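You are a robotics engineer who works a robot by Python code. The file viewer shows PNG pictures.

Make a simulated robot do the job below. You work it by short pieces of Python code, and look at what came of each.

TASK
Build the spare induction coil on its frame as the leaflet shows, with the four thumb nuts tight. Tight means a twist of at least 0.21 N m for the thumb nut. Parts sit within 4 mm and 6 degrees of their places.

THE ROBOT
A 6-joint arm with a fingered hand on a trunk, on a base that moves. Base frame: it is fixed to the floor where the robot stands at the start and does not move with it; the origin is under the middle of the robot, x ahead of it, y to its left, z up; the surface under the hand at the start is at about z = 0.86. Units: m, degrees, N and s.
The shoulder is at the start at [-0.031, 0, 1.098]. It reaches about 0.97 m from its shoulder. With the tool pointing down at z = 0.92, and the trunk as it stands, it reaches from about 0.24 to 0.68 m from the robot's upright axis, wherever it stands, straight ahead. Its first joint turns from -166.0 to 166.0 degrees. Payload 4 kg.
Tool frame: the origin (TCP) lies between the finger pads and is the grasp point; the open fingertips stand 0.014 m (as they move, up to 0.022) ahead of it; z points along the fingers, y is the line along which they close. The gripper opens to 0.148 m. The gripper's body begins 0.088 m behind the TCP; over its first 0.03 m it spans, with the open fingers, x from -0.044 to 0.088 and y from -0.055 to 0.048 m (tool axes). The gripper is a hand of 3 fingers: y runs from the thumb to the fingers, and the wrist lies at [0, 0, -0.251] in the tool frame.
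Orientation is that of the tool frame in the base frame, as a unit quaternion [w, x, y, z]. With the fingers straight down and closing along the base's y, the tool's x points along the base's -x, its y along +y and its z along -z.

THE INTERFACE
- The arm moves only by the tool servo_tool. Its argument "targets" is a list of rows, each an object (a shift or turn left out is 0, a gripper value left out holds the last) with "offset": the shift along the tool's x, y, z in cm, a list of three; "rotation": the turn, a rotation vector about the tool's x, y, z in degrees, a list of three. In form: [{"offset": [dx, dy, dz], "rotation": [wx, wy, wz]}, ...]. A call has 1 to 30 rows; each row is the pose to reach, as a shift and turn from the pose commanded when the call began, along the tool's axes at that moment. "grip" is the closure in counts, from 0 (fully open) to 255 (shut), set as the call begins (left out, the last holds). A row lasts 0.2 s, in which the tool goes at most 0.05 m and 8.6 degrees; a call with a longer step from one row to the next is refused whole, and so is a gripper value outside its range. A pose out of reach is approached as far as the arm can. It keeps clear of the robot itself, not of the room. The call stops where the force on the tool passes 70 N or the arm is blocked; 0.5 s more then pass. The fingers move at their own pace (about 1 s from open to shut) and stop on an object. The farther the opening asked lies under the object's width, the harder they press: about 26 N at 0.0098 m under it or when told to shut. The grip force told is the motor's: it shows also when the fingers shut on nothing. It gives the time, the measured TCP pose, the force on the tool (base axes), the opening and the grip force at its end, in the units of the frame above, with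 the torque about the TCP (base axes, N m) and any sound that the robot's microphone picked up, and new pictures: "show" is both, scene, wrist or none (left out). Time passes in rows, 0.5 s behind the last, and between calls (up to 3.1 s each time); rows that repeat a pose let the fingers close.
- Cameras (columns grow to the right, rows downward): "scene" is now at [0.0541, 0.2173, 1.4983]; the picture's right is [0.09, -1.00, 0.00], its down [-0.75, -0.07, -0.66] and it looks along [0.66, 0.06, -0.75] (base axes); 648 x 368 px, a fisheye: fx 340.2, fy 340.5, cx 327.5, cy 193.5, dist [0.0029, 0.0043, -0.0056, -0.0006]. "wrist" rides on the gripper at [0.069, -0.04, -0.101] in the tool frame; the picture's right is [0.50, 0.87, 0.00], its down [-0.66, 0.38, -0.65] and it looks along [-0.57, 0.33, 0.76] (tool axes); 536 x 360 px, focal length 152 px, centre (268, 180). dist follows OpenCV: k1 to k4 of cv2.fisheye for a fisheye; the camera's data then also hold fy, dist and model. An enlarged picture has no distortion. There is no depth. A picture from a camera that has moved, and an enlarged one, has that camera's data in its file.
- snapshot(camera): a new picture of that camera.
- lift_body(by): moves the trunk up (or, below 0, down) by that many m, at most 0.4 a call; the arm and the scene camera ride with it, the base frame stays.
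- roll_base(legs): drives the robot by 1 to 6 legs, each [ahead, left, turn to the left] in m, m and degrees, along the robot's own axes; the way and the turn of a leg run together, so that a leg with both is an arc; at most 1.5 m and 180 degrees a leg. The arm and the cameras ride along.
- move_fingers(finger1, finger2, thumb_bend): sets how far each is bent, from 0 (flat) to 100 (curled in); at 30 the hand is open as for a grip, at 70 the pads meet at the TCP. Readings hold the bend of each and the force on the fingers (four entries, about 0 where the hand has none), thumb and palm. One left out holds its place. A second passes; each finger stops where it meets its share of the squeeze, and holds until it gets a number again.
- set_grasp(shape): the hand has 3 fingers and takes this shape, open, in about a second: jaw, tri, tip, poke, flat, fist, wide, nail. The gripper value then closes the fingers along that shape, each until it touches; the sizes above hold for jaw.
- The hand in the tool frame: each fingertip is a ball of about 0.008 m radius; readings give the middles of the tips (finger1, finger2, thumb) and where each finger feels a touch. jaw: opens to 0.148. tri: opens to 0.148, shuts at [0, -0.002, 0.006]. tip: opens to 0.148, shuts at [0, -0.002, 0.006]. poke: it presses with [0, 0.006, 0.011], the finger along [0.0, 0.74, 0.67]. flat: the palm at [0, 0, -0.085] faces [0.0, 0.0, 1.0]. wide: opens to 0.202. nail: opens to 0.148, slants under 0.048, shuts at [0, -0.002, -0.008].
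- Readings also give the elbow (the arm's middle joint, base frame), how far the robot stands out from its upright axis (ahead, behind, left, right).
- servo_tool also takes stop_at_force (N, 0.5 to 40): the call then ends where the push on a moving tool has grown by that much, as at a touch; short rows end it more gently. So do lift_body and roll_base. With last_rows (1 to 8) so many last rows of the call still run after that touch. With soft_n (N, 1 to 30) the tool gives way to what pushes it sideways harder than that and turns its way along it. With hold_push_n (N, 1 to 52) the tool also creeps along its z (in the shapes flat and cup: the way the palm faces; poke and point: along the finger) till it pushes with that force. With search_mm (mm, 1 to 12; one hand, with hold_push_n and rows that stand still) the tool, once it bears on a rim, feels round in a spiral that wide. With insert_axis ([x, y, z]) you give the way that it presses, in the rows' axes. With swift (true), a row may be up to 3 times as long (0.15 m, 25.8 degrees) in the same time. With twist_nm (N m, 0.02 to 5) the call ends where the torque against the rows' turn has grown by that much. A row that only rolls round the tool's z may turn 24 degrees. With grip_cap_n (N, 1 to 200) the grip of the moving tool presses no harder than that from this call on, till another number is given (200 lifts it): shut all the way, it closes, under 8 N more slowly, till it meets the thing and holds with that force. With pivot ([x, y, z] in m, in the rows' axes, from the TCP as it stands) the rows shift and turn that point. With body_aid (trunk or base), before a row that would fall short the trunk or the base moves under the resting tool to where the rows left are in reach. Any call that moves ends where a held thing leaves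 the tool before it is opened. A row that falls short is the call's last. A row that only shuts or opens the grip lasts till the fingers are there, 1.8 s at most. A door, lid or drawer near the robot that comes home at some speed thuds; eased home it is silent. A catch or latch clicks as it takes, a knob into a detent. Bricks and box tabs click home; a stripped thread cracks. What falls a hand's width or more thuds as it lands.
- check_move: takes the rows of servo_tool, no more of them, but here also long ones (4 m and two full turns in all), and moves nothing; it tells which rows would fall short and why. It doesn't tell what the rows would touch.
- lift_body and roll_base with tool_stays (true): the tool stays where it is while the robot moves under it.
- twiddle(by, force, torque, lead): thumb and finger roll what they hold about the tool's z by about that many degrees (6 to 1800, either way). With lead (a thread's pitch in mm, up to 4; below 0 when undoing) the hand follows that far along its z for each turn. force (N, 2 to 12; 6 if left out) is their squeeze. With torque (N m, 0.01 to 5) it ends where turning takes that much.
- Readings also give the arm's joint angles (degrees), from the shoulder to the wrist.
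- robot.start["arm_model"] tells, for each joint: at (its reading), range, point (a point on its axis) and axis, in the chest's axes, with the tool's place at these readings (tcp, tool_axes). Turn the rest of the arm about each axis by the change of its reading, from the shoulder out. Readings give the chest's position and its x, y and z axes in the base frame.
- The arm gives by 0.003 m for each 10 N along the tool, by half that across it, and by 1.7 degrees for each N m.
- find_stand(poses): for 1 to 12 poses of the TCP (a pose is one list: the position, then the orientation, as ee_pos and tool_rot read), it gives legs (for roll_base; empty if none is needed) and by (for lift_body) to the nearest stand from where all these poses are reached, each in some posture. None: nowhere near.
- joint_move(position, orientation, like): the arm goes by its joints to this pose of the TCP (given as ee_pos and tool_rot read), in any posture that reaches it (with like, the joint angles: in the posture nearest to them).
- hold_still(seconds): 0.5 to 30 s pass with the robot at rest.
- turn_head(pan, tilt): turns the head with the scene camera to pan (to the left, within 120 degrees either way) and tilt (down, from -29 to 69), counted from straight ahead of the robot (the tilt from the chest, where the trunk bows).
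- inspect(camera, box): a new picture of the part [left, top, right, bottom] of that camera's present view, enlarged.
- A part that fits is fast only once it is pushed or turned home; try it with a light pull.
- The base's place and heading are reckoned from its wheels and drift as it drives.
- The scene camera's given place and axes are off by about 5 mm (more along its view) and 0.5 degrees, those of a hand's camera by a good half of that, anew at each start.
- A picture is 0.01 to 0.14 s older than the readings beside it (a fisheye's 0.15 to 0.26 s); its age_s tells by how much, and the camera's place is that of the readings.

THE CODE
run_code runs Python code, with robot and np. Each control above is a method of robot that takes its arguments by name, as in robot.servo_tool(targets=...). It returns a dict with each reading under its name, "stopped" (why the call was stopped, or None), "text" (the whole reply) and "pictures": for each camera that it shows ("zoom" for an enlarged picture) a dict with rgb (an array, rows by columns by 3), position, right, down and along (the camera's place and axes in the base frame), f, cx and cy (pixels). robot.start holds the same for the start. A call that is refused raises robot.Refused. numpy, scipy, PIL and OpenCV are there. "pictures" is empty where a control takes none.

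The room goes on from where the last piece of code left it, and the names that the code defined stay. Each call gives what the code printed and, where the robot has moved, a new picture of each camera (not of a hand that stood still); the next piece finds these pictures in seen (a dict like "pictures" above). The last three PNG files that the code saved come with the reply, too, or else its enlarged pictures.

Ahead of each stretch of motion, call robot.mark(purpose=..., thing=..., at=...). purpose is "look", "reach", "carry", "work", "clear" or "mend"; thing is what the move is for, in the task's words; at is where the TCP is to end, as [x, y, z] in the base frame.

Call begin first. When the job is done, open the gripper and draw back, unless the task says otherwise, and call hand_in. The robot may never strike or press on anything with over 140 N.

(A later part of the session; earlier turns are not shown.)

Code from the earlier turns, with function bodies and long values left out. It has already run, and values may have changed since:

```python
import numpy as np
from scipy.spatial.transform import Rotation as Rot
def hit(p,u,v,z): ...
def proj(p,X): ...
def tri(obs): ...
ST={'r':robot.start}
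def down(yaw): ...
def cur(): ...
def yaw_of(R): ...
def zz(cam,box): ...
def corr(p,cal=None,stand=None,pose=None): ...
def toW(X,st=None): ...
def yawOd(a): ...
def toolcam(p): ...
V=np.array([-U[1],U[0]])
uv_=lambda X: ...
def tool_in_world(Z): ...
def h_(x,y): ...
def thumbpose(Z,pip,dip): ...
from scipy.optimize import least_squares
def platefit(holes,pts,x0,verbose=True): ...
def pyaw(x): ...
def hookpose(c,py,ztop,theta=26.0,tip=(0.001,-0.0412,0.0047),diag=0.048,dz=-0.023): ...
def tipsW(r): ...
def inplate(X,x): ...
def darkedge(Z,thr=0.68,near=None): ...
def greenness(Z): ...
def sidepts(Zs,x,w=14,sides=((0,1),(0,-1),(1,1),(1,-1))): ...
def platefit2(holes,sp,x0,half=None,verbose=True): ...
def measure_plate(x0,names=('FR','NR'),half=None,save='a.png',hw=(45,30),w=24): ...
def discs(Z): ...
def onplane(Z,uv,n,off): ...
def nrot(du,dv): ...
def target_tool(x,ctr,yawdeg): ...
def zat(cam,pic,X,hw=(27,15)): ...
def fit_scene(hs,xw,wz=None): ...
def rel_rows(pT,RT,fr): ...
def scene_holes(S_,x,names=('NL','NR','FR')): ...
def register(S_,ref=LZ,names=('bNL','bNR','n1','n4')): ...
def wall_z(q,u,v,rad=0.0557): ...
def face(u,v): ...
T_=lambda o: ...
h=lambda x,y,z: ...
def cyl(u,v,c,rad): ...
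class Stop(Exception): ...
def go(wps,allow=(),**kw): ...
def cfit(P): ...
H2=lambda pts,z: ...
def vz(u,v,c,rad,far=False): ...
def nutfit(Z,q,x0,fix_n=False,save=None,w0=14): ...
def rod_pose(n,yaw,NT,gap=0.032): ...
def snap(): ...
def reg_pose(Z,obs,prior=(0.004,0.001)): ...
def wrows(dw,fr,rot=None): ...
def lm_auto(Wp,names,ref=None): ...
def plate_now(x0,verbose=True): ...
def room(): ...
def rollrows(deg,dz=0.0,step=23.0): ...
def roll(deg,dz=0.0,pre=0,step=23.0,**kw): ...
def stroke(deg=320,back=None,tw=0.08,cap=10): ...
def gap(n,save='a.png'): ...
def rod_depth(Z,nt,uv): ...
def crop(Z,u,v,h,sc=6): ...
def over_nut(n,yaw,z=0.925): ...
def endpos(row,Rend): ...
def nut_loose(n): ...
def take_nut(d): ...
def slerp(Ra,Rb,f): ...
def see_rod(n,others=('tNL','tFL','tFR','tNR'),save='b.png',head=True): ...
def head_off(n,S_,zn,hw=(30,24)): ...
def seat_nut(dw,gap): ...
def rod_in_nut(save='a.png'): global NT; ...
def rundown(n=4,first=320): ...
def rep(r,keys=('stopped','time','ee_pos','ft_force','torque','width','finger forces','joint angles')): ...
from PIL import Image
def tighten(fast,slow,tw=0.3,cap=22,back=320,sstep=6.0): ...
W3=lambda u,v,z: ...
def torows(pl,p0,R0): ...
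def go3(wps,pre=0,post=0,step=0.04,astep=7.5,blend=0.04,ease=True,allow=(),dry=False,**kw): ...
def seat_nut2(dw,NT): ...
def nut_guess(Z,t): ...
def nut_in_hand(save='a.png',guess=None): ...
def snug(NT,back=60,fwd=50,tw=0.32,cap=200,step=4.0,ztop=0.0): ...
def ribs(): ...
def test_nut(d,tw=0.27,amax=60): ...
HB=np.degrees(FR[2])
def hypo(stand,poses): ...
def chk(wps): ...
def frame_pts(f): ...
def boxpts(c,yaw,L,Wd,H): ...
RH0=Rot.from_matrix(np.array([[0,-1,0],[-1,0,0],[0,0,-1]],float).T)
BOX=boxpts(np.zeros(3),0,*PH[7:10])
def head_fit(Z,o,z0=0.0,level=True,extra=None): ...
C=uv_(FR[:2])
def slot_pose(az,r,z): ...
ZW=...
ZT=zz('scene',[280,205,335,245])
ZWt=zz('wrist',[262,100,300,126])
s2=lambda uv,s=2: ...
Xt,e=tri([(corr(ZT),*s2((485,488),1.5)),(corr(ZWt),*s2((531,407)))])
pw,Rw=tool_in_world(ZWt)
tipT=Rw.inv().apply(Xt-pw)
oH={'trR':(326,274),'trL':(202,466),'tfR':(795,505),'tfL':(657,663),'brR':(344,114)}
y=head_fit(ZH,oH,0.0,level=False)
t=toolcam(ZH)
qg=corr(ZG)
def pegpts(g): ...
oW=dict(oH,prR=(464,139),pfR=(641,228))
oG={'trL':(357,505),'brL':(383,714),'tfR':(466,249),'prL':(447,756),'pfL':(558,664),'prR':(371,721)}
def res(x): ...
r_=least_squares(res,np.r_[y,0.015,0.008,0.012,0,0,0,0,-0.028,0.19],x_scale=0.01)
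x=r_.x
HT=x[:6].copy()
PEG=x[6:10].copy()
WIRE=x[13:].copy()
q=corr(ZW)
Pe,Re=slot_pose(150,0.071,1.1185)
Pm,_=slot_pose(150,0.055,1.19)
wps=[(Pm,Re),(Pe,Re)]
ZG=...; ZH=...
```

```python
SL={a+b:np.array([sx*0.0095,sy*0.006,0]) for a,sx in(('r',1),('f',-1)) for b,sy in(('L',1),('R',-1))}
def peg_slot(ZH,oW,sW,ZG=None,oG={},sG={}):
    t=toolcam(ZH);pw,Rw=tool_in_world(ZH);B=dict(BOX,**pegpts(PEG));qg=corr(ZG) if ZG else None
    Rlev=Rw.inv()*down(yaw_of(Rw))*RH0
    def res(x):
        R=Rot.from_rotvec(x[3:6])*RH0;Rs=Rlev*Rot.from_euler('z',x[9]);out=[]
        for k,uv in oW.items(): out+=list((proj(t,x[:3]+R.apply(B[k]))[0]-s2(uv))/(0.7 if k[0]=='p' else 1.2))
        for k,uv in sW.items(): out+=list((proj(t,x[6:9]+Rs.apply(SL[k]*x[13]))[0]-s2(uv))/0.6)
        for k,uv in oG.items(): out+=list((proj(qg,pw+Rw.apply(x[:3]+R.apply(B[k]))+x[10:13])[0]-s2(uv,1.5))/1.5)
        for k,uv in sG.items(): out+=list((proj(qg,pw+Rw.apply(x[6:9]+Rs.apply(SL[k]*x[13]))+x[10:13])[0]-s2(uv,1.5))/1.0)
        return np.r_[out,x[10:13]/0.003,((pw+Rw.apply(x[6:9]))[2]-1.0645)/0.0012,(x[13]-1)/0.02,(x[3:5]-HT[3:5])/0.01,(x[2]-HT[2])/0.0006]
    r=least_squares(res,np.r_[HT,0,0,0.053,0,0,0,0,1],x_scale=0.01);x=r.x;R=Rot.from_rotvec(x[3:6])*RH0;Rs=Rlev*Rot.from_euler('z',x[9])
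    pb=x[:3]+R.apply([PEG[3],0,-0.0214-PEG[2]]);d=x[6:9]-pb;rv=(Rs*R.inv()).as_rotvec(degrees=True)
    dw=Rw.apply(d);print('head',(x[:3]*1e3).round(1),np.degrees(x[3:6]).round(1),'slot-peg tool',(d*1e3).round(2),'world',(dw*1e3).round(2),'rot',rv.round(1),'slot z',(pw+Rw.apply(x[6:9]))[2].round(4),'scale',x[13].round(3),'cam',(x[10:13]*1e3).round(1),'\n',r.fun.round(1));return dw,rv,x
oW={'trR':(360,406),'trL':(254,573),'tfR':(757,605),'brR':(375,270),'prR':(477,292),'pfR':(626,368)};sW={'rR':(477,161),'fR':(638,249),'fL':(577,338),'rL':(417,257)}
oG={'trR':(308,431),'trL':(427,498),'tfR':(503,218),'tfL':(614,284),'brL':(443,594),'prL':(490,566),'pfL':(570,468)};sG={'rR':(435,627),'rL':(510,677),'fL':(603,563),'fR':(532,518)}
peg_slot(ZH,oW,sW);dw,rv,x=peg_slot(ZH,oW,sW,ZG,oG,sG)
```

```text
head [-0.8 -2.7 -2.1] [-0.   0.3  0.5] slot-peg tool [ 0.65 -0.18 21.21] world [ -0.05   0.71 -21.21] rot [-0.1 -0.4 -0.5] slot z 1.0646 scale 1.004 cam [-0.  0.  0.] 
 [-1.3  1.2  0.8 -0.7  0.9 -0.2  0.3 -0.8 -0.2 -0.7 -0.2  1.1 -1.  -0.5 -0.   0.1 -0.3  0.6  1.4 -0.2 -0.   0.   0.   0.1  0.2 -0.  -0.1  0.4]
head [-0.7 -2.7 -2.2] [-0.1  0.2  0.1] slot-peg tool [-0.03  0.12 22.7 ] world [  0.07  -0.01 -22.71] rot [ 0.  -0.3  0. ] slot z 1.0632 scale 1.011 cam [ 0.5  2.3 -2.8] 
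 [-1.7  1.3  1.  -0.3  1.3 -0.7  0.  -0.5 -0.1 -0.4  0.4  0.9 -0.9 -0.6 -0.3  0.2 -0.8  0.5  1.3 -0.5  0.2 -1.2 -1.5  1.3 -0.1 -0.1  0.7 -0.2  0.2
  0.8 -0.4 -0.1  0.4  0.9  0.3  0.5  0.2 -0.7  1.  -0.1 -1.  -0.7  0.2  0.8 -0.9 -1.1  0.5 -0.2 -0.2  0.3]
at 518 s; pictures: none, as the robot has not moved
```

```python
p0=cur()[0]
rows=[wrows(np.array([0,0.0003,-z]),[1])[0] for z in np.arange(0.0045,0.0406,0.0045)]
r=rep(robot.servo_tool(targets=rows,stop_at_force=4));print((np.array(r['ee_pos'])-p0)*1e3)
ZH=zz('wrist',[228,120,312,186]);Image.fromarray(np.array(ZH['rgb'])).resize((1072,720),Image.BICUBIC).save('a.png')
S_,W_=snap();ZG=zat('scene',S_,toW(cur()[0])-[0,0,0.015],(30,28));Image.fromarray(np.array(ZG['rgb'])).resize((972,972),Image.BICUBIC).save('b.png')
```

```text
stopped in row 9: the force on the tool changed by as much as was asked; the commanded pose now lies on the row's line, as far along as the tool got | 520.5 | [0.4476, 0.0384, 1.0824] | [-0.4, 0.4, -1.2] | [-0.01, 0.03, 0.02] | 0.0202 | [10.4, 10.6, 0.0, 0.0, 7.9, 0.0] | [-40.5, -1.8, 0.0, 108.1, -6.8, 66.4, 81.1] | yaw -105.1
[ -0.2   1.7 -35.1]
at 520 s; pictures: scene, wrist, a.png, b.png
```

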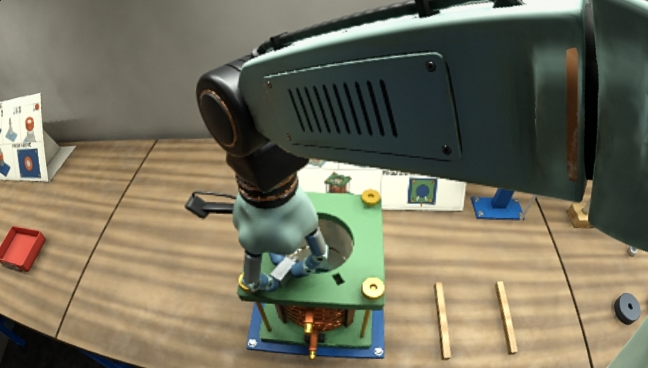

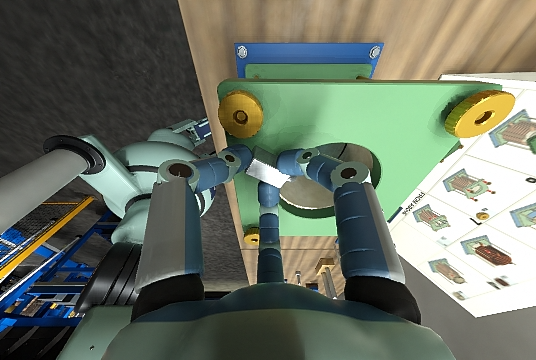

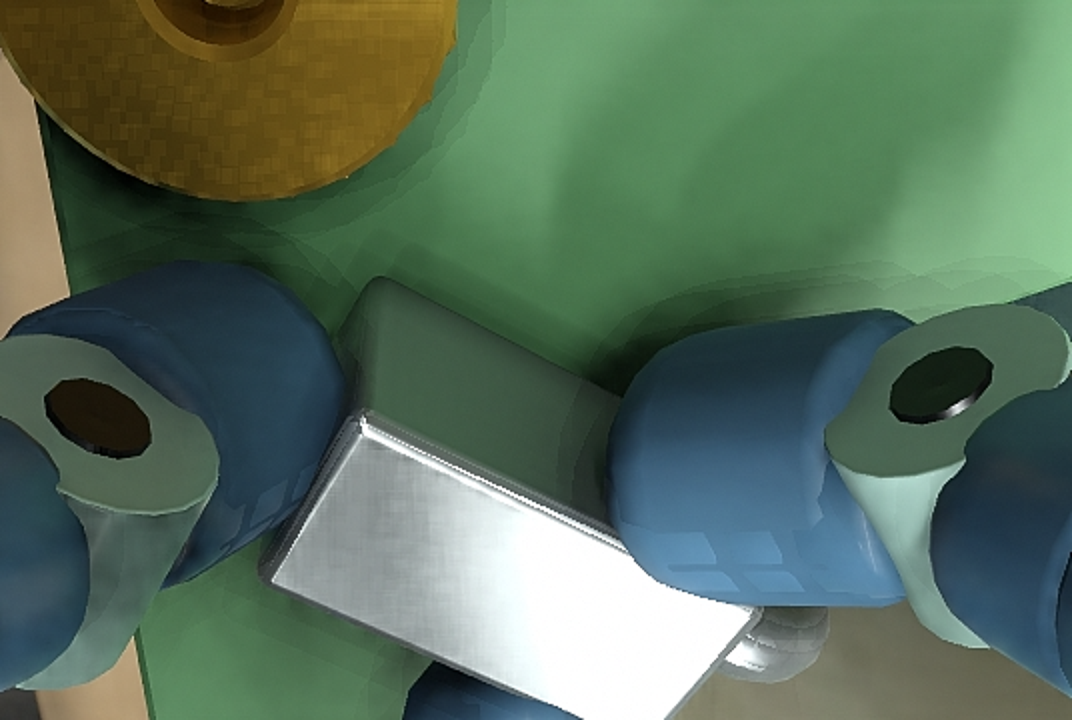

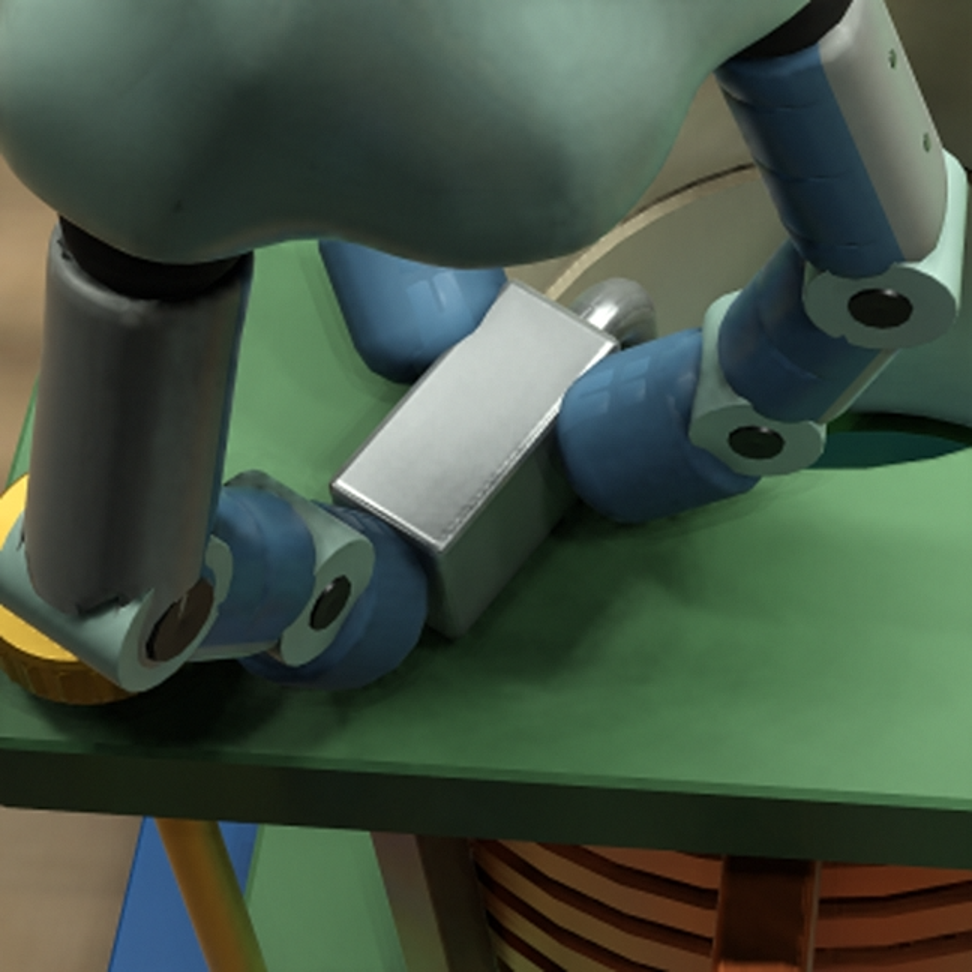

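```python
p,R=cur()
robot.mark(purpose='clear',thing='probe',at=[float(p[0]),float(p[1]),float(p[2]+0.035)])
r=rep(robot.servo_tool(targets=[{'offset':[0,0,0]},{'offset':[0,0,0]},{'offset':[0,0,0]},{'offset':[0,-0.1,-1.2]},{'offset':[0,-0.1,-3.5]}],grip=175))
ZH=zz('wrist',[228,110,312,176]);Image.fromarray(np.array(ZH['rgb'])).resize((1072,720),Image.BICUBIC).save('b.png')
if r['stopped']: raise Stop(r['stopped'])
Pn=W3(0.7357-0.002,-0.594,1.110);Rn=down(yawOd(HB+90))
wps=[(W3(0.53,-0.22,1.145),down(yawOd(HB+190))),(W3(0.68,-0.55,1.14),down(yawOd(HB+105))),(Pn,Rn)]
if go3(wps,post=1,dry=True):
    robot.mark(purpose='reach',thing='probe',at=[float(Pn[0]),float(Pn[1]),1.080])
    go3(wps,post=1)
    ZH=zz('wrist',[226,122,310,178]);Image.fromarray(np.array(ZH['rgb'])).resize((1072,720),Image.BICUBIC).save('a.png')
```

```text
None | 522.6 | [0.4477, 0.0405, 1.1171] | [-0.1, -0.6, -0.2] | [0.02, 0.0, -0.01] | 0.0464 | [0.1, 0.0, 0.0, 0.0, 0.0, 0.0] | [-41.4, -3.1, 0.0, 103.9, -6.7, 72.0, 81.4] | yaw -105.1
trim [-1.   0.1 -0.6] rows 22
every row is in reach
fingertips at the last pose, as now bent (base frame): [[0.853, -0.415, 1.104], [0.839, -0.363, 1.104], [0.892, -0.377, 1.104]]
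trim [-1.   0.1 -0.6] rows 22
None | 527.5 | [0.8602, -0.3848, 1.1108] | [0.0, -0.6, -0.8] | [0.03, 0.03, -0.02] | 0.0464 | [0.1, 0.1, 0.1, 0.1, 0.1, 0.0] | [32.7, 33.8, 0.0, 47.8, 5.1, 90.4, 155.9] | yaw 105.0
at 527 s; pictures: scene, wrist, b.png, a.png
```

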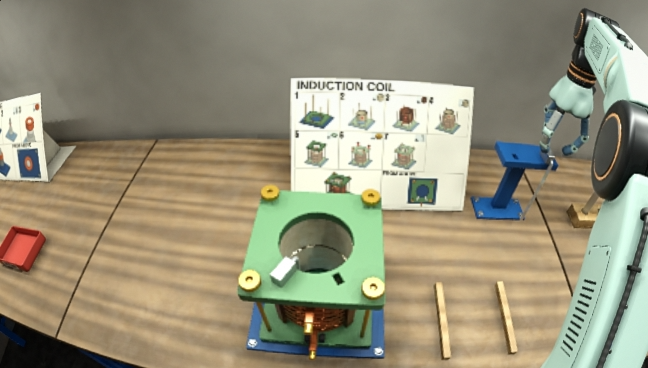

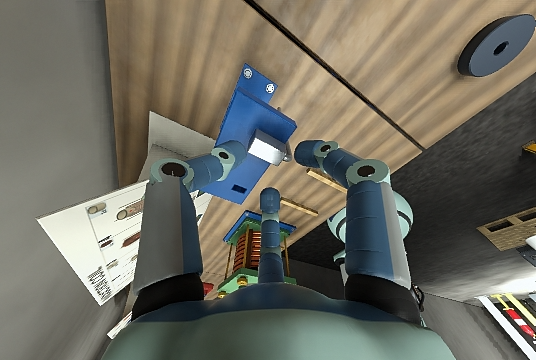

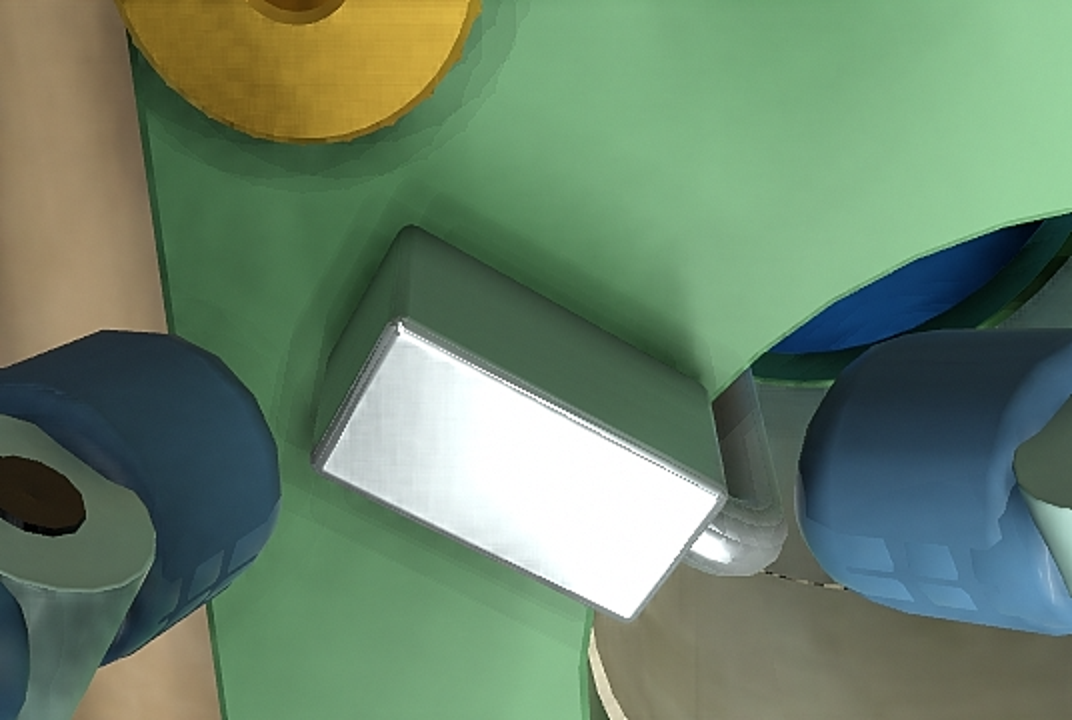

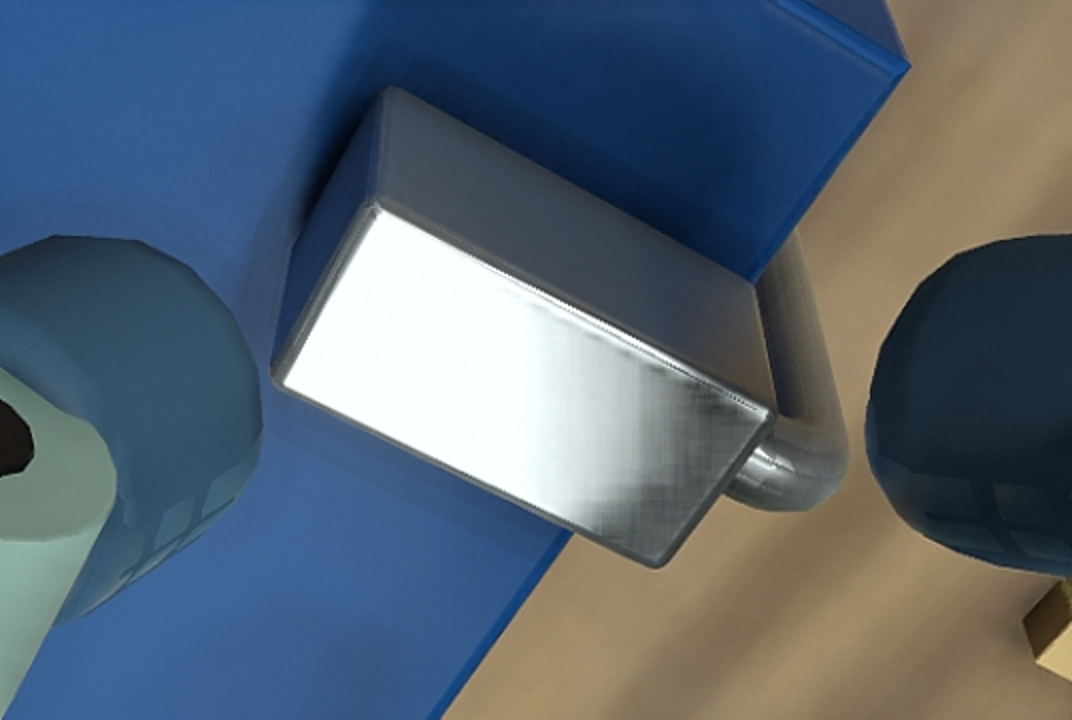

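```python
y=head_fit(ZH,{'trR':(376,201),'trL':(270,381),'tfR':(776,414),'tfL':(659,571),'brR':(391,85),'bfR':(755,283)},0.027)
assert abs(y[0])<0.004 and abs(y[1]+0.002)<0.005
mv=(y[:3]-np.array([0.0,-0.0025,-0.0032]))*100
r=rep(robot.servo_tool(targets=[{'offset':[float(mv[0]*a),float(mv[1]*a),float(mv[2]*b)]} for a,b in [(0.7,0.45),(1,0.85),(1,1)]],grip_cap_n=200))
if r['stopped']: raise Stop(r['stopped'])
ZH=zz('wrist',[228,136,312,192]);Image.fromarray(np.array(ZH['rgb'])).resize((1072,720),Image.BICUBIC).save('a.png')
```

```text
head top in tool [ 1.1 -4.1 27.8] rot [0.  0.1 0.2] res [-1.1 -0.4  1.1 -0.2  0.9  0.2  0.2 -1.1 -0.7 -0.2 -0.3  1.8]
None | 528.4 | [0.8617, -0.3864, 1.0787] | [-0.3, 0.2, -0.4] | [0.05, 0.0, -0.02] | 0.0464 | [0.1, 0.0, 0.0, 0.0, 0.1, 0.0] | [32.5, 33.8, 0.0, 52.9, 5.1, 85.3, 155.7] | yaw 105.0
at 528 s; pictures: scene, wrist, a.png
```

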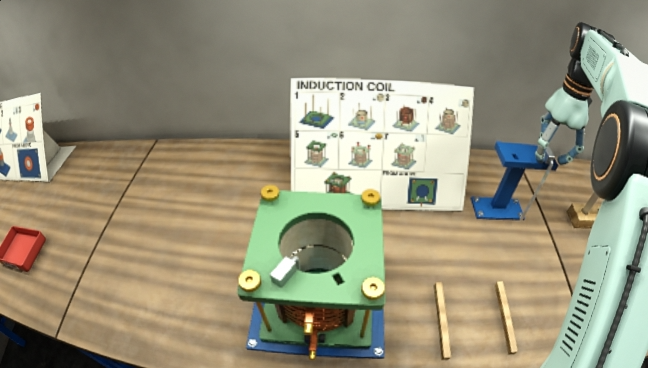

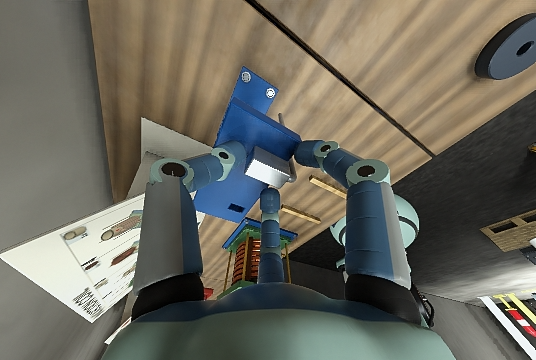

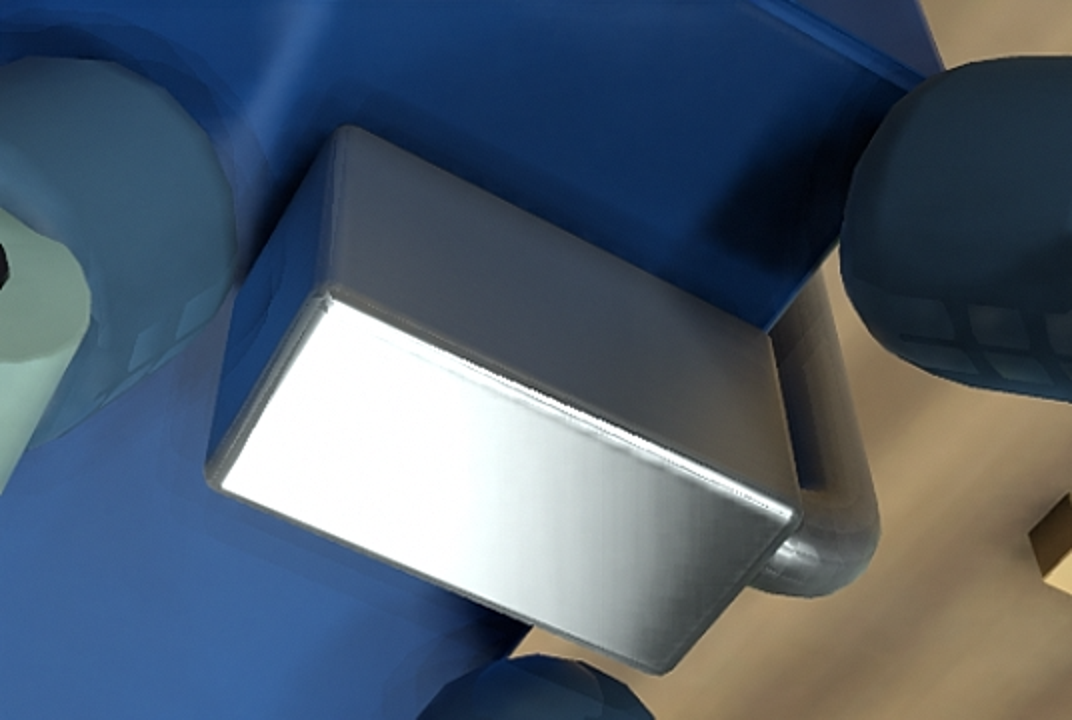

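```python
y=head_fit(ZH,{'trR':(327,289),'trL':(203,481),'tfR':(803,514),'tfL':(665,678),'brR':(348,123),'bfR':(772,335)},0.0)
rt=0.018-y[1]+0.0055;tb=64-(rt-0.0169)/0.00183;print('thumb contact radius',rt,'bend',tb)
r=rep(robot.move_fingers(finger1=89,finger2=89,thumb_bend=float(tb+1.4)))
print(r['bend'],r['fingertips'],r['touch'],r['finger_force'])
ff=r['finger forces'];tp=np.array(r['fingertips'])
if min(ff[:2])>8 and 3<ff[4]<10 and tp[:2,2].min()>y[2]+0.003 and np.abs(r['ft_force'][:2]).max()<3:
    robot.mark(purpose='carry',thing='probe',at=[float(x) for x in slot_pose(210,0.071,1.082)[0]])
    r=rep(robot.servo_tool(targets=[{'offset':[0,0,-0.3]},{'offset':[0,0,-0.7]},{'offset':[0,0,-1.0]}],stop_at_force=8))
    print(r['bend'],r['fingertips'],r['touch'],r['finger_force'])
ZH=zz('wrist',[228,136,312,192]);Image.fromarray(np.array(ZH['rgb'])).resize((1072,720),Image.BICUBIC).save('a.png')
```

```text
head top in tool [-0.3 -2.7 -4.1] rot [-0. -0. -0.] res [-1.2 -0.4  2.1  0.4  0.8  0.7 -0.8 -0.7 -0.9 -0.9 -0.2  0.9]
thumb contact radius 0.026225659086438723 bend 58.90401142817556
None | 529.6 | [0.8618, -0.3864, 1.0787] | [0.0, 0.2, -0.3] | [-0.02, -0.06, 0.02] | 0.0221 | [9.8, 9.8, 0.1, 0.0, 7.3, 0.0] | [32.5, 33.7, 0.0, 53.0, 5.1, 85.1, 155.6] | yaw 105.0 | mean force: [-0.27, -0.19, -0.17]
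[68.0, 68.0, 60.0] [[0.0138, 0.0069, 0.001], [-0.0142, 0.0063, 0.001], [0.0005, -0.0274, 0.006]] [[0.0091, 0.0057, 0.0006], [-0.0085, 0.0063, 0.001], [-0.0002, -0.0221, 0.0056]] 13.6
None | 530.7 | [0.863, -0.3852, 1.0894] | [-1.5, 0.8, -1.4] | [0.01, -0.01, -0.01] | 0.0217 | [10.1, 10.0, 0.1, 0.0, 7.3, 0.0] | [32.6, 34.0, 0.0, 50.9, 5.1, 87.0, 155.7] | yaw 105.0
[68.0, 68.0, 60.0] [[0.0142, 0.0073, 0.001], [-0.0142, 0.0063, 0.001], [0.0005, -0.0274, 0.006]] [[0.0088, 0.0069, 0.0007], [-0.0103, 0.0062, 0.0011], [-0.0001, -0.0216, 0.0064]] 13.7
at 531 s; pictures: scene, wrist, a.png
```

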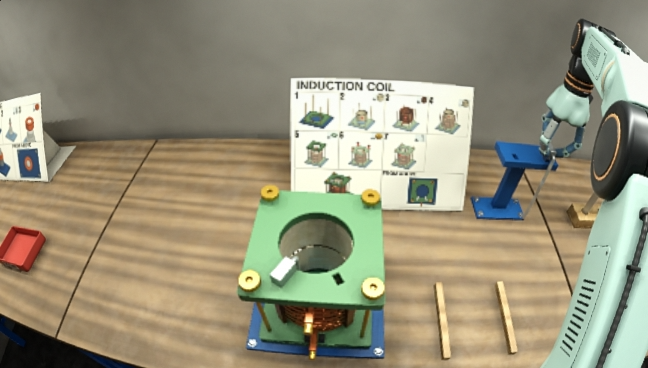

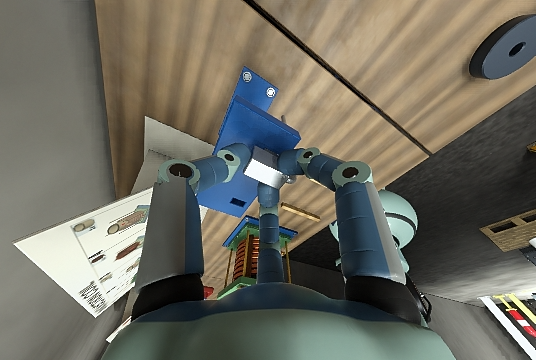

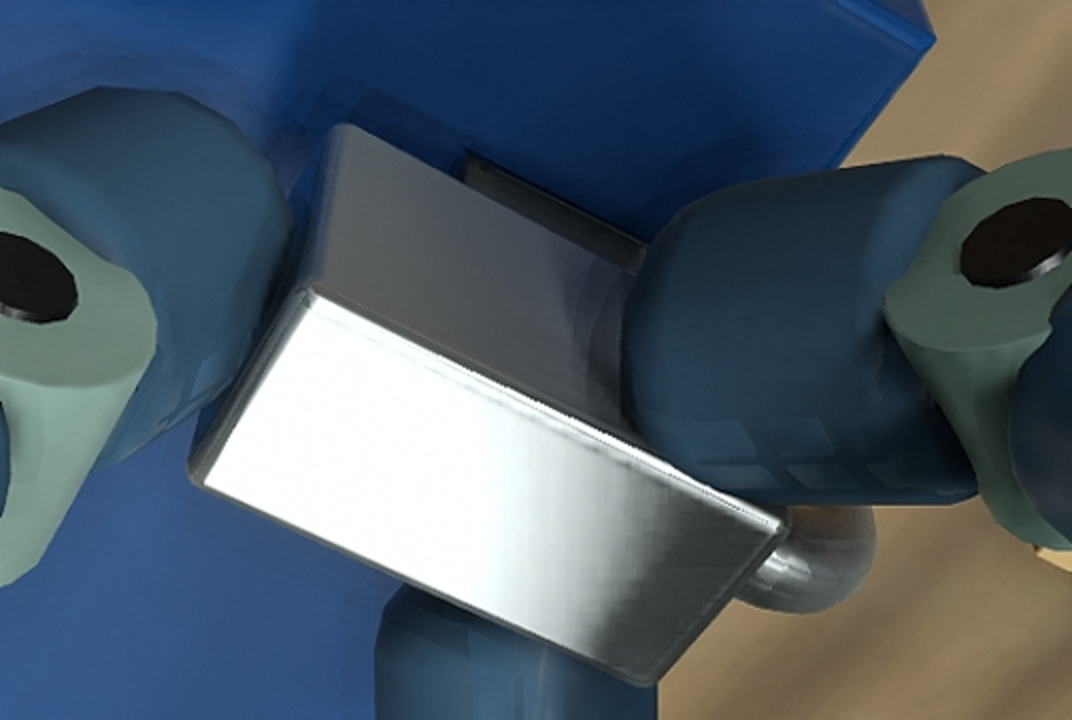

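```python
p,R=cur()
Pe,Re=slot_pose(210,0.040,1.305)
wps=[(p+[0,0,0.033],R),(W3(0.665,-0.55,1.17),down(yawOd(HB+120))),(W3(0.55,-0.36,1.305),down(yawOd(HB+210))),(Pe,Re)]
if go3(wps,post=1,blend=0.02,step=0.035,astep=8.4,dry=True):
    go3(wps,post=1,blend=0.02,step=0.035,astep=8.4)
    r=ST['r'];print(r['bend'],r['fingertips'],r['touch'])
    ZH=zz('wrist',[228,136,312,192]);Image.fromarray(np.array(ZH['rgb'])).resize((1072,720),Image.BICUBIC).save('a.png')
    ZWt=zz('wrist',[250,92,310,132]);Image.fromarray(np.array(ZWt['rgb'])).resize((1072,720),Image.BICUBIC).save('b.png')
    ZT=zz('scene',[295,205,350,250]);Image.fromarray(np.array(ZT['rgb'])).resize((972,972),Image.BICUBIC).save('c.png')
```

```text
trim [0.8 1.2 2. ] rows 28
every row is in reach
fingertips at the last pose, as now bent (base frame): [[0.483, 0.007, 1.304], [0.503, -0.013, 1.304], [0.469, -0.027, 1.299]]
trim [0.8 1.2 2. ] rows 28
None | 536.6 | [0.4882, -0.0069, 1.3051] | [-0.1, 0.3, -1.9] | [0.01, 0.03, -0.02] | 0.0211 | [9.9, 9.7, 0.0, 0.0, 6.3, 0.1] | [-35.2, -4.4, 0.0, 73.1, -6.0, 103.2, 11.5] | yaw -44.8
[68.0, 68.0, 60.0] [[0.0142, 0.0073, 0.001], [-0.0142, 0.0063, 0.001], [0.0005, -0.0274, 0.006]] [[0.0091, 0.0072, 0.0007], [-0.0091, 0.0058, 0.0003], [-0.0003, -0.0207, 0.0062]]
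at 537 s; pictures: scene, wrist, a.png, b.png, c.png
```

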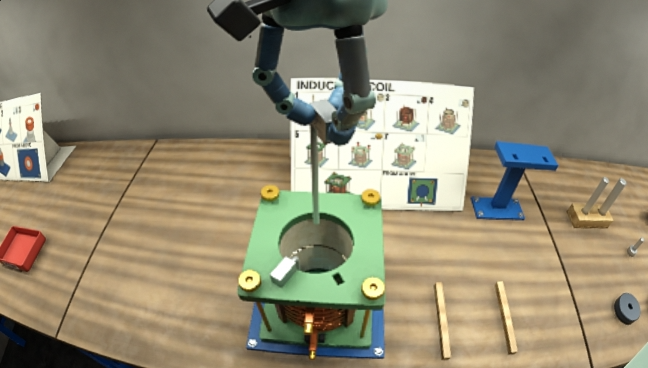

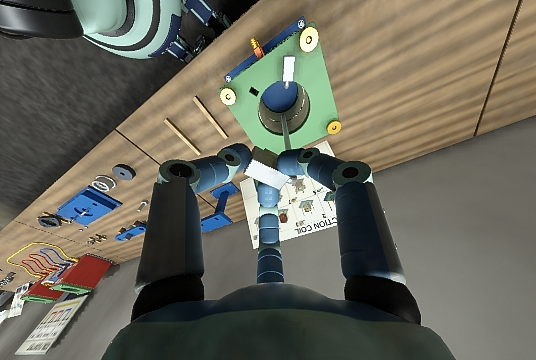

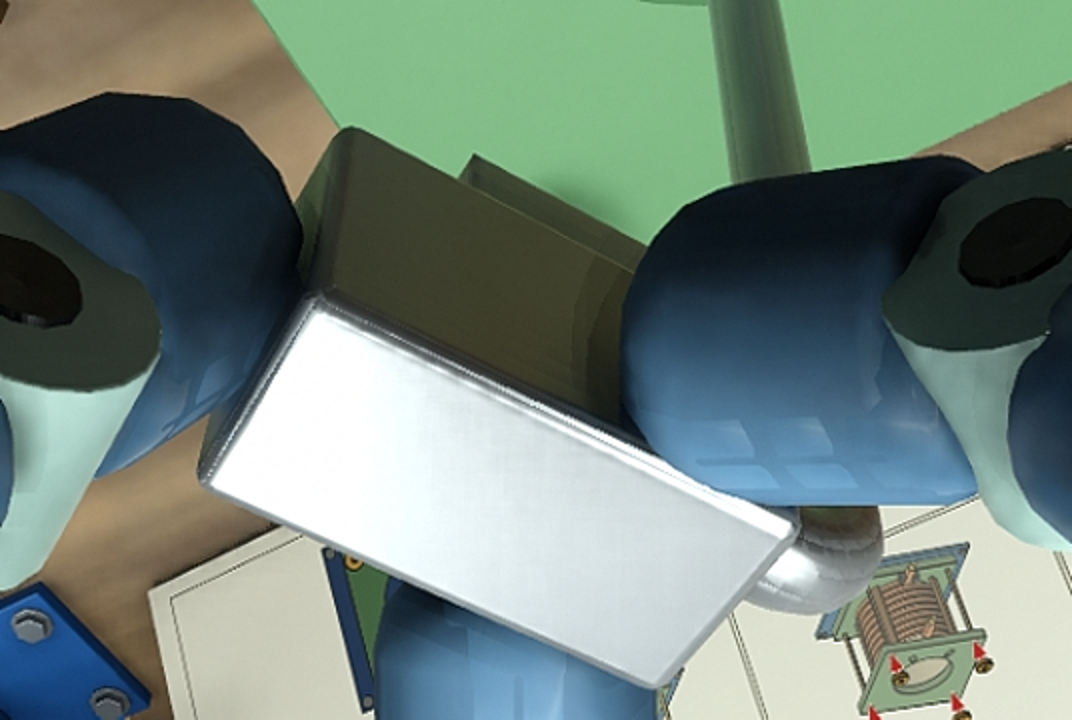

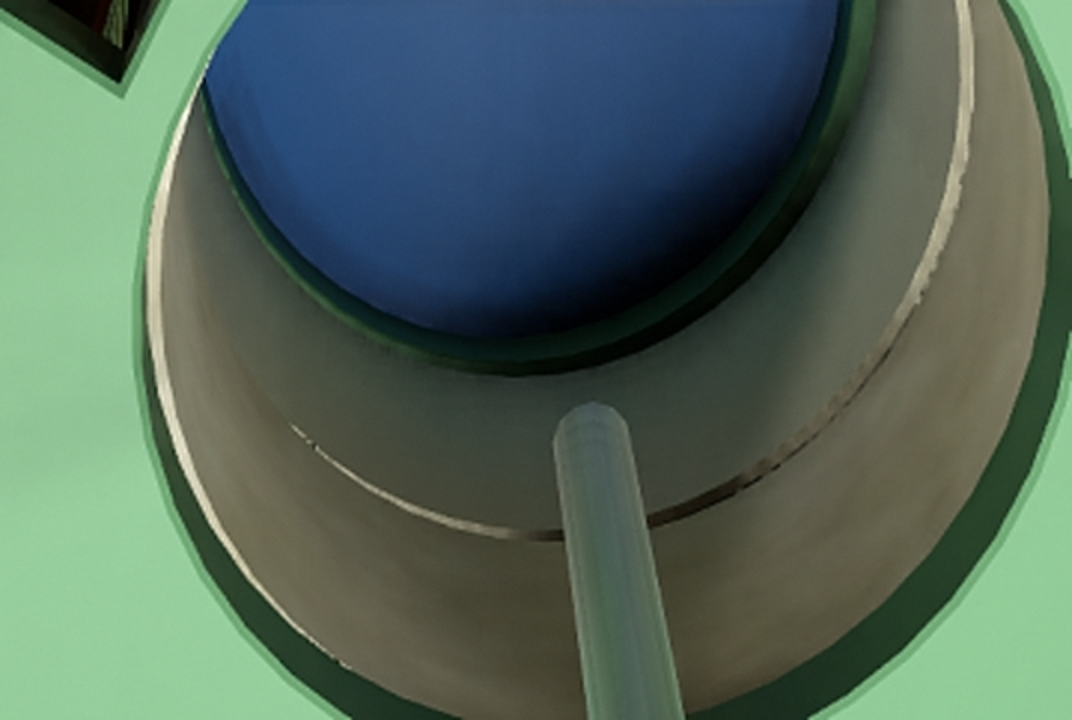

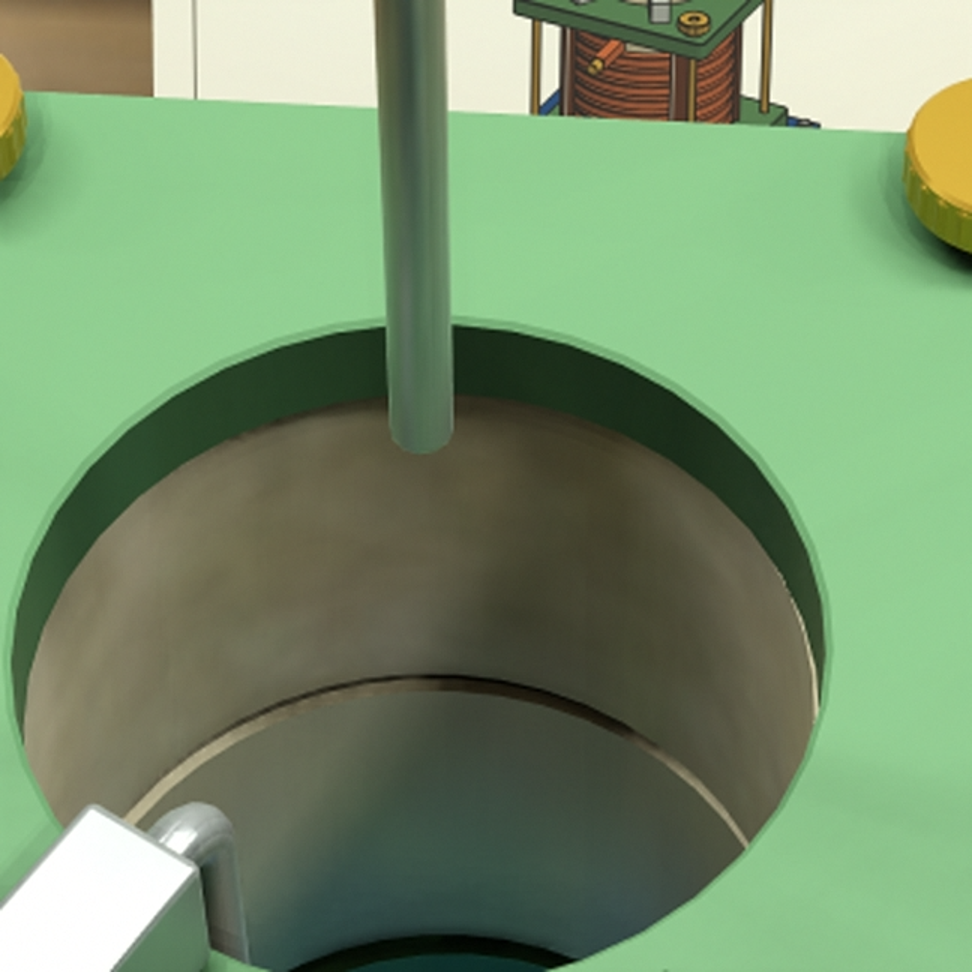

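```python
Xt,e=tri([(corr(ZT),*s2((421,428),1.5)),(corr(ZWt),*s2((591,439)))]);pw,Rw=tool_in_world(ZWt);tipT=Rw.inv().apply(Xt-pw);print('wire tip',uv_(Xt),e,'in tool',(tipT*1e3).round(1))
oH={'trR':(319,292),'trL':(195,480),'tfR':(799,531),'tfL':(660,691),'brR':(351,125)}
def ex(c,R): return (c+R.apply([WIRE[0],0,-WIRE[1]])-tipT)/0.0008
y=head_fit(ZH,oH,0.0,level=False);y=head_fit(ZH,oH,0.0,level=False,extra=ex);HT=y.copy()
Rh=Rot.from_rotvec(y[3:])*RH0;pbT=y[:3]+Rh.apply([PEG[3],0,-0.0214-PEG[2]]);print('peg bottom in tool',pbT*1e3,'world tilt',np.degrees((Rw*Rh).apply([0,0,1])[:2]))
```

```text
wire tip [ 0.4984 -0.1166  1.1167] [0.00013883152035245986, 0.00013883152035236334] in tool [  0.2  30.  188.9]
head top in tool [-0.3 -3.2 -5.2] rot [-2.   0.7  0.2] res [-1.  -0.9  2.   1.1  0.7  0.3 -1.5  0.  -0.2 -0.5]
head top in tool [-0.5 -3.1 -4.9] rot [-1.6  0.4  0.4] res [-0.1 -0.8  2.4  1.2  0.2 -0.2 -2.  -0.5 -0.6  0.1]
peg bottom in tool [-0.3136 -0.2422 29.3317] world tilt [-1.0498 -1.3852]
at 537 s; pictures: none, as the robot has not moved
```

```python
Ps,Rs=slot_pose(210,0.072,1.0645+0.022)
Re=Rs*Rot.from_rotvec(HT[3:]).inv();Pe=Ps-Re.apply(pbT);Pm=Pe+(slot_pose(210,0.055,1.19)[0]-slot_pose(210,0.072,Pe[2])[0])
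wps=[(Pm,Re),(Pe,Re)]
if go3(wps,post=1,step=0.03,dry=True):
    go3(wps,post=1,step=0.03)
    ZH=zz('wrist',[228,120,312,186]);Image.fromarray(np.array(ZH['rgb'])).resize((1072,720),Image.BICUBIC).save('a.png')
    S_,W_=snap();ZG=zat('scene',S_,toW(Pe)-[0,0,0.03],(34,30));Image.fromarray(np.array(ZG['rgb'])).resize((972,972),Image.BICUBIC).save('b.png')
```

```text
trim [-0.4  1.   0.6] rows 9
every row is in reach
fingertips at the last pose, as now bent (base frame): [[0.461, -0.014, 1.115], [0.48, -0.035, 1.115], [0.447, -0.048, 1.111]]
trim [-0.4  1.   0.6] rows 9
None | 538.7 | [0.4656, -0.0292, 1.1173] | [0.4, 0.5, -1.6] | [-0.02, 0.0, 0.03] | 0.0211 | [9.7, 9.7, 0.0, 0.0, 6.1, 0.1] | [-32.8, -9.8, 0.0, 110.4, -5.3, 72.8, 11.7] | yaw -44.6
at 539 s; pictures: scene, wrist, a.png, b.png
```

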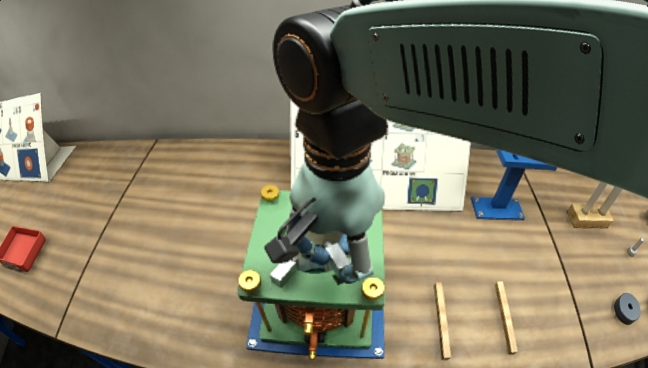

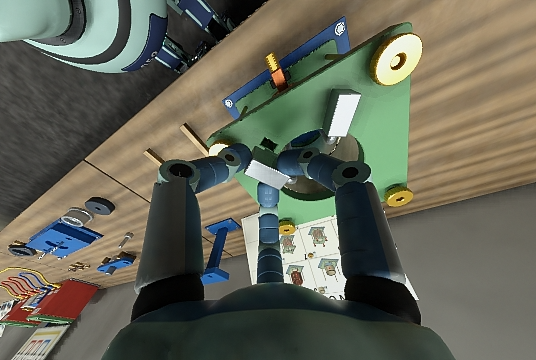

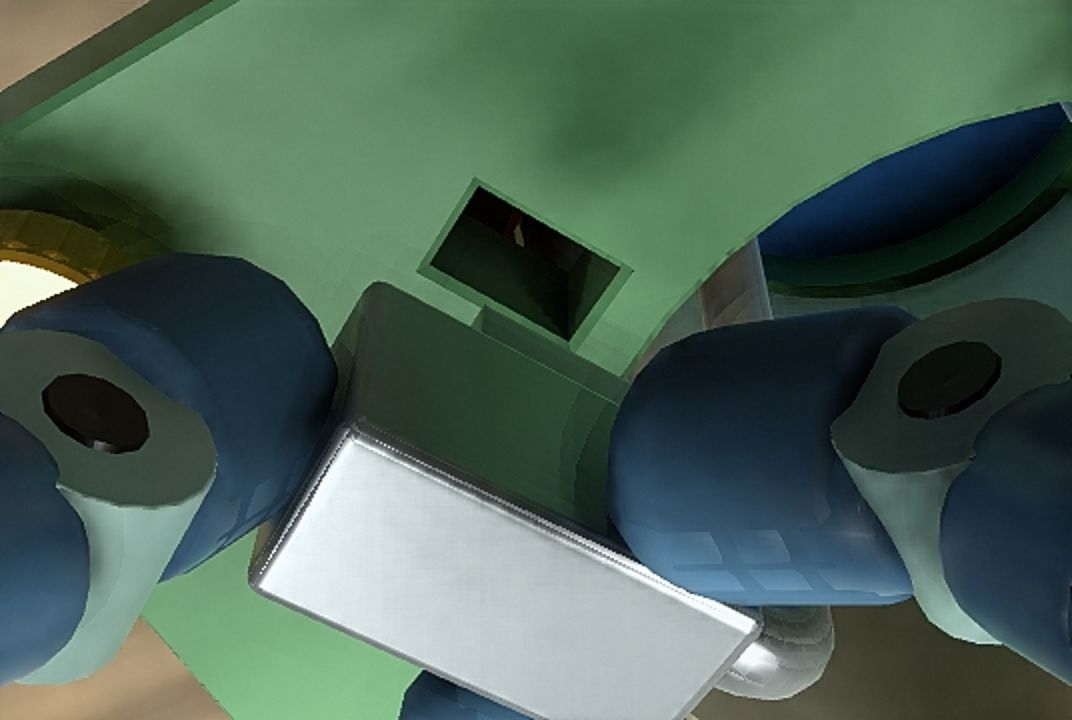

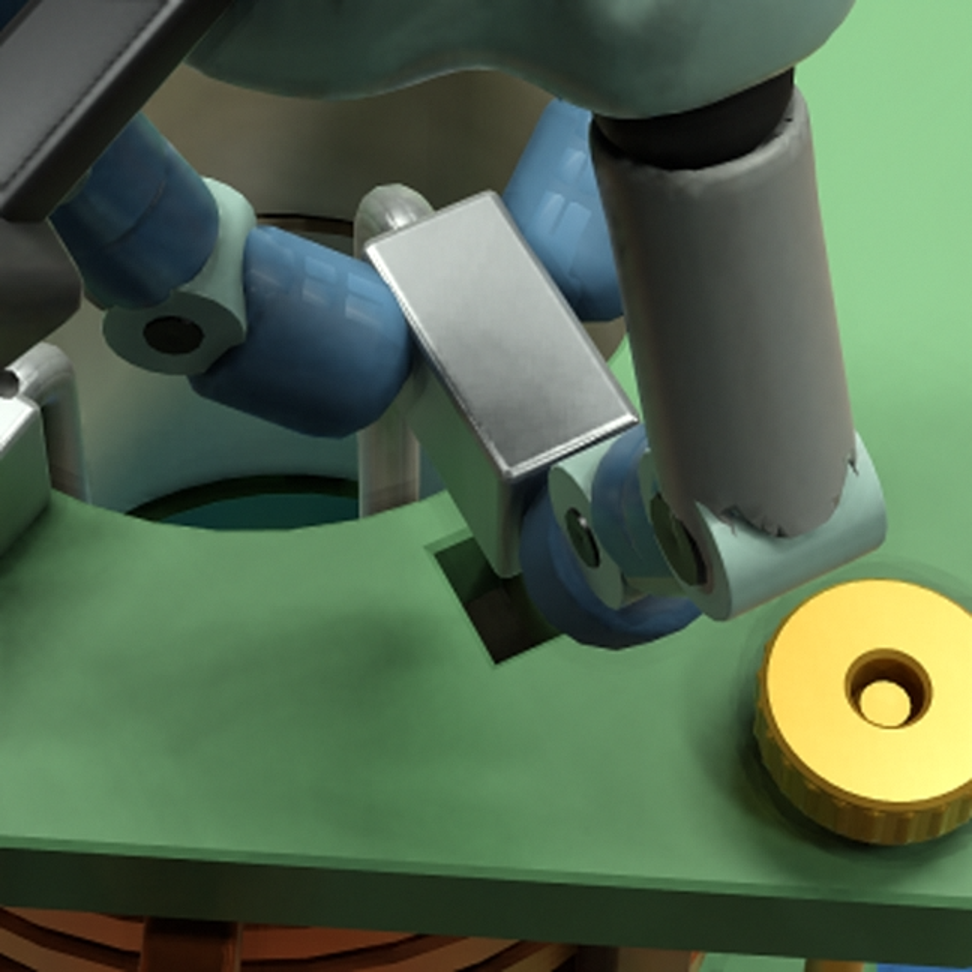

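```python
oW={'trR':(354,421),'trL':(247,585),'tfR':(763,627),'brR':(380,280),'prR':(485,304)};sW={'rR':(474,177),'fR':(634,270),'fL':(573,354),'rL':(416,270)}
oG={'trR':(508,480),'trL':(640,421),'tfR':(362,244),'tfL':(496,190),'brR':(507,578)};sG={'rR':(494,674),'fR':(423,545)}
peg_slot(ZH,oW,sW);dw,rv,x=peg_slot(ZH,oW,sW,ZG,oG,sG)
```

```text
head [-0.4 -3.  -5. ] [-1.6  0.5  0.7] slot-peg tool [-1.5  -0.14 23.92] world [  0.51  -1.69 -23.9 ] rot [-0.1 -0.4  0.1] slot z 1.0645 scale 0.999 cam [0. 0. 0.] 
 [-0.5 -0.1  1.1 -0.2 -0.1  0.4 -0.3 -0.5 -0.2  0.2  0.4 -0.3 -0.1 -1.4 -0.9  1.3  0.5  0.5  0.   0.   0.  -0.  -0.   0.   0.2 -0.3]
head [-0.5 -2.9 -5. ] [-1.5  0.5  0.5] slot-peg tool [-2.33  0.33 25.91] world [  1.4   -1.96 -25.9 ] rot [-0.2 -0.4  0.3] slot z 1.0624 scale 1.016 cam [-3.4  1.1  3.1] 
 [-0.3  0.7  1.6  0.6  0.3  0.3 -0.4  0.1 -0.3  0.7  0.1 -1.   0.1 -1.9 -0.8  1.1  0.1  0.1 -0.5  1.4  1.4  0.9  0.7 -0.1 -0.6 -0.2 -2.   1.7  0.3
 -2.6  0.5 -0.2 -1.1  0.4  1.  -1.7  0.8  0.3  0.2 -0.2]
at 539 s; pictures: none, as the robot has not moved
```

```python
p0=cur()[0]
rows=[wrows(np.array([0.0007*min(1,z/0.009),-0.0018*min(1,z/0.009),-z]),[1])[0] for z in np.arange(0.0045,0.0451,0.0045)[:9]]+[wrows(np.array([0.0007,-0.0018,-0.043]),[1])[0]]
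r=rep(robot.servo_tool(targets=rows,stop_at_force=4));print((np.array(r['ee_pos'])-p0)*1e3)
ZH=zz('wrist',[228,120,312,186]);Image.fromarray(np.array(ZH['rgb'])).resize((1072,720),Image.BICUBIC).save('a.png')
S_,W_=snap();ZG=zat('scene',S_,toW(cur()[0])-[0,0,0.015]+0.015*np.r_[V,0],(40,34));Image.fromarray(np.array(ZG['rgb'])).resize((972,972),Image.BICUBIC).save('b.png')
```

```text
stopped in row 10: the force on the tool changed by as much as was asked; the commanded pose now lies on the row's line, as far along as the tool got | 541.2 | [0.4673, -0.0311, 1.0781] | [0.2, 0.5, -1.2] | [-0.05, 0.0, 0.0] | 0.021 | [10.6, 10.4, 0.1, 0.0, 7.0, 0.1] | [-31.8, -8.4, 0.0, 115.4, -5.4, 66.4, 11.4] | yaw -44.6
[  1.7  -1.9 -39.2]
at 541 s; pictures: scene, wrist, a.png, b.png
```

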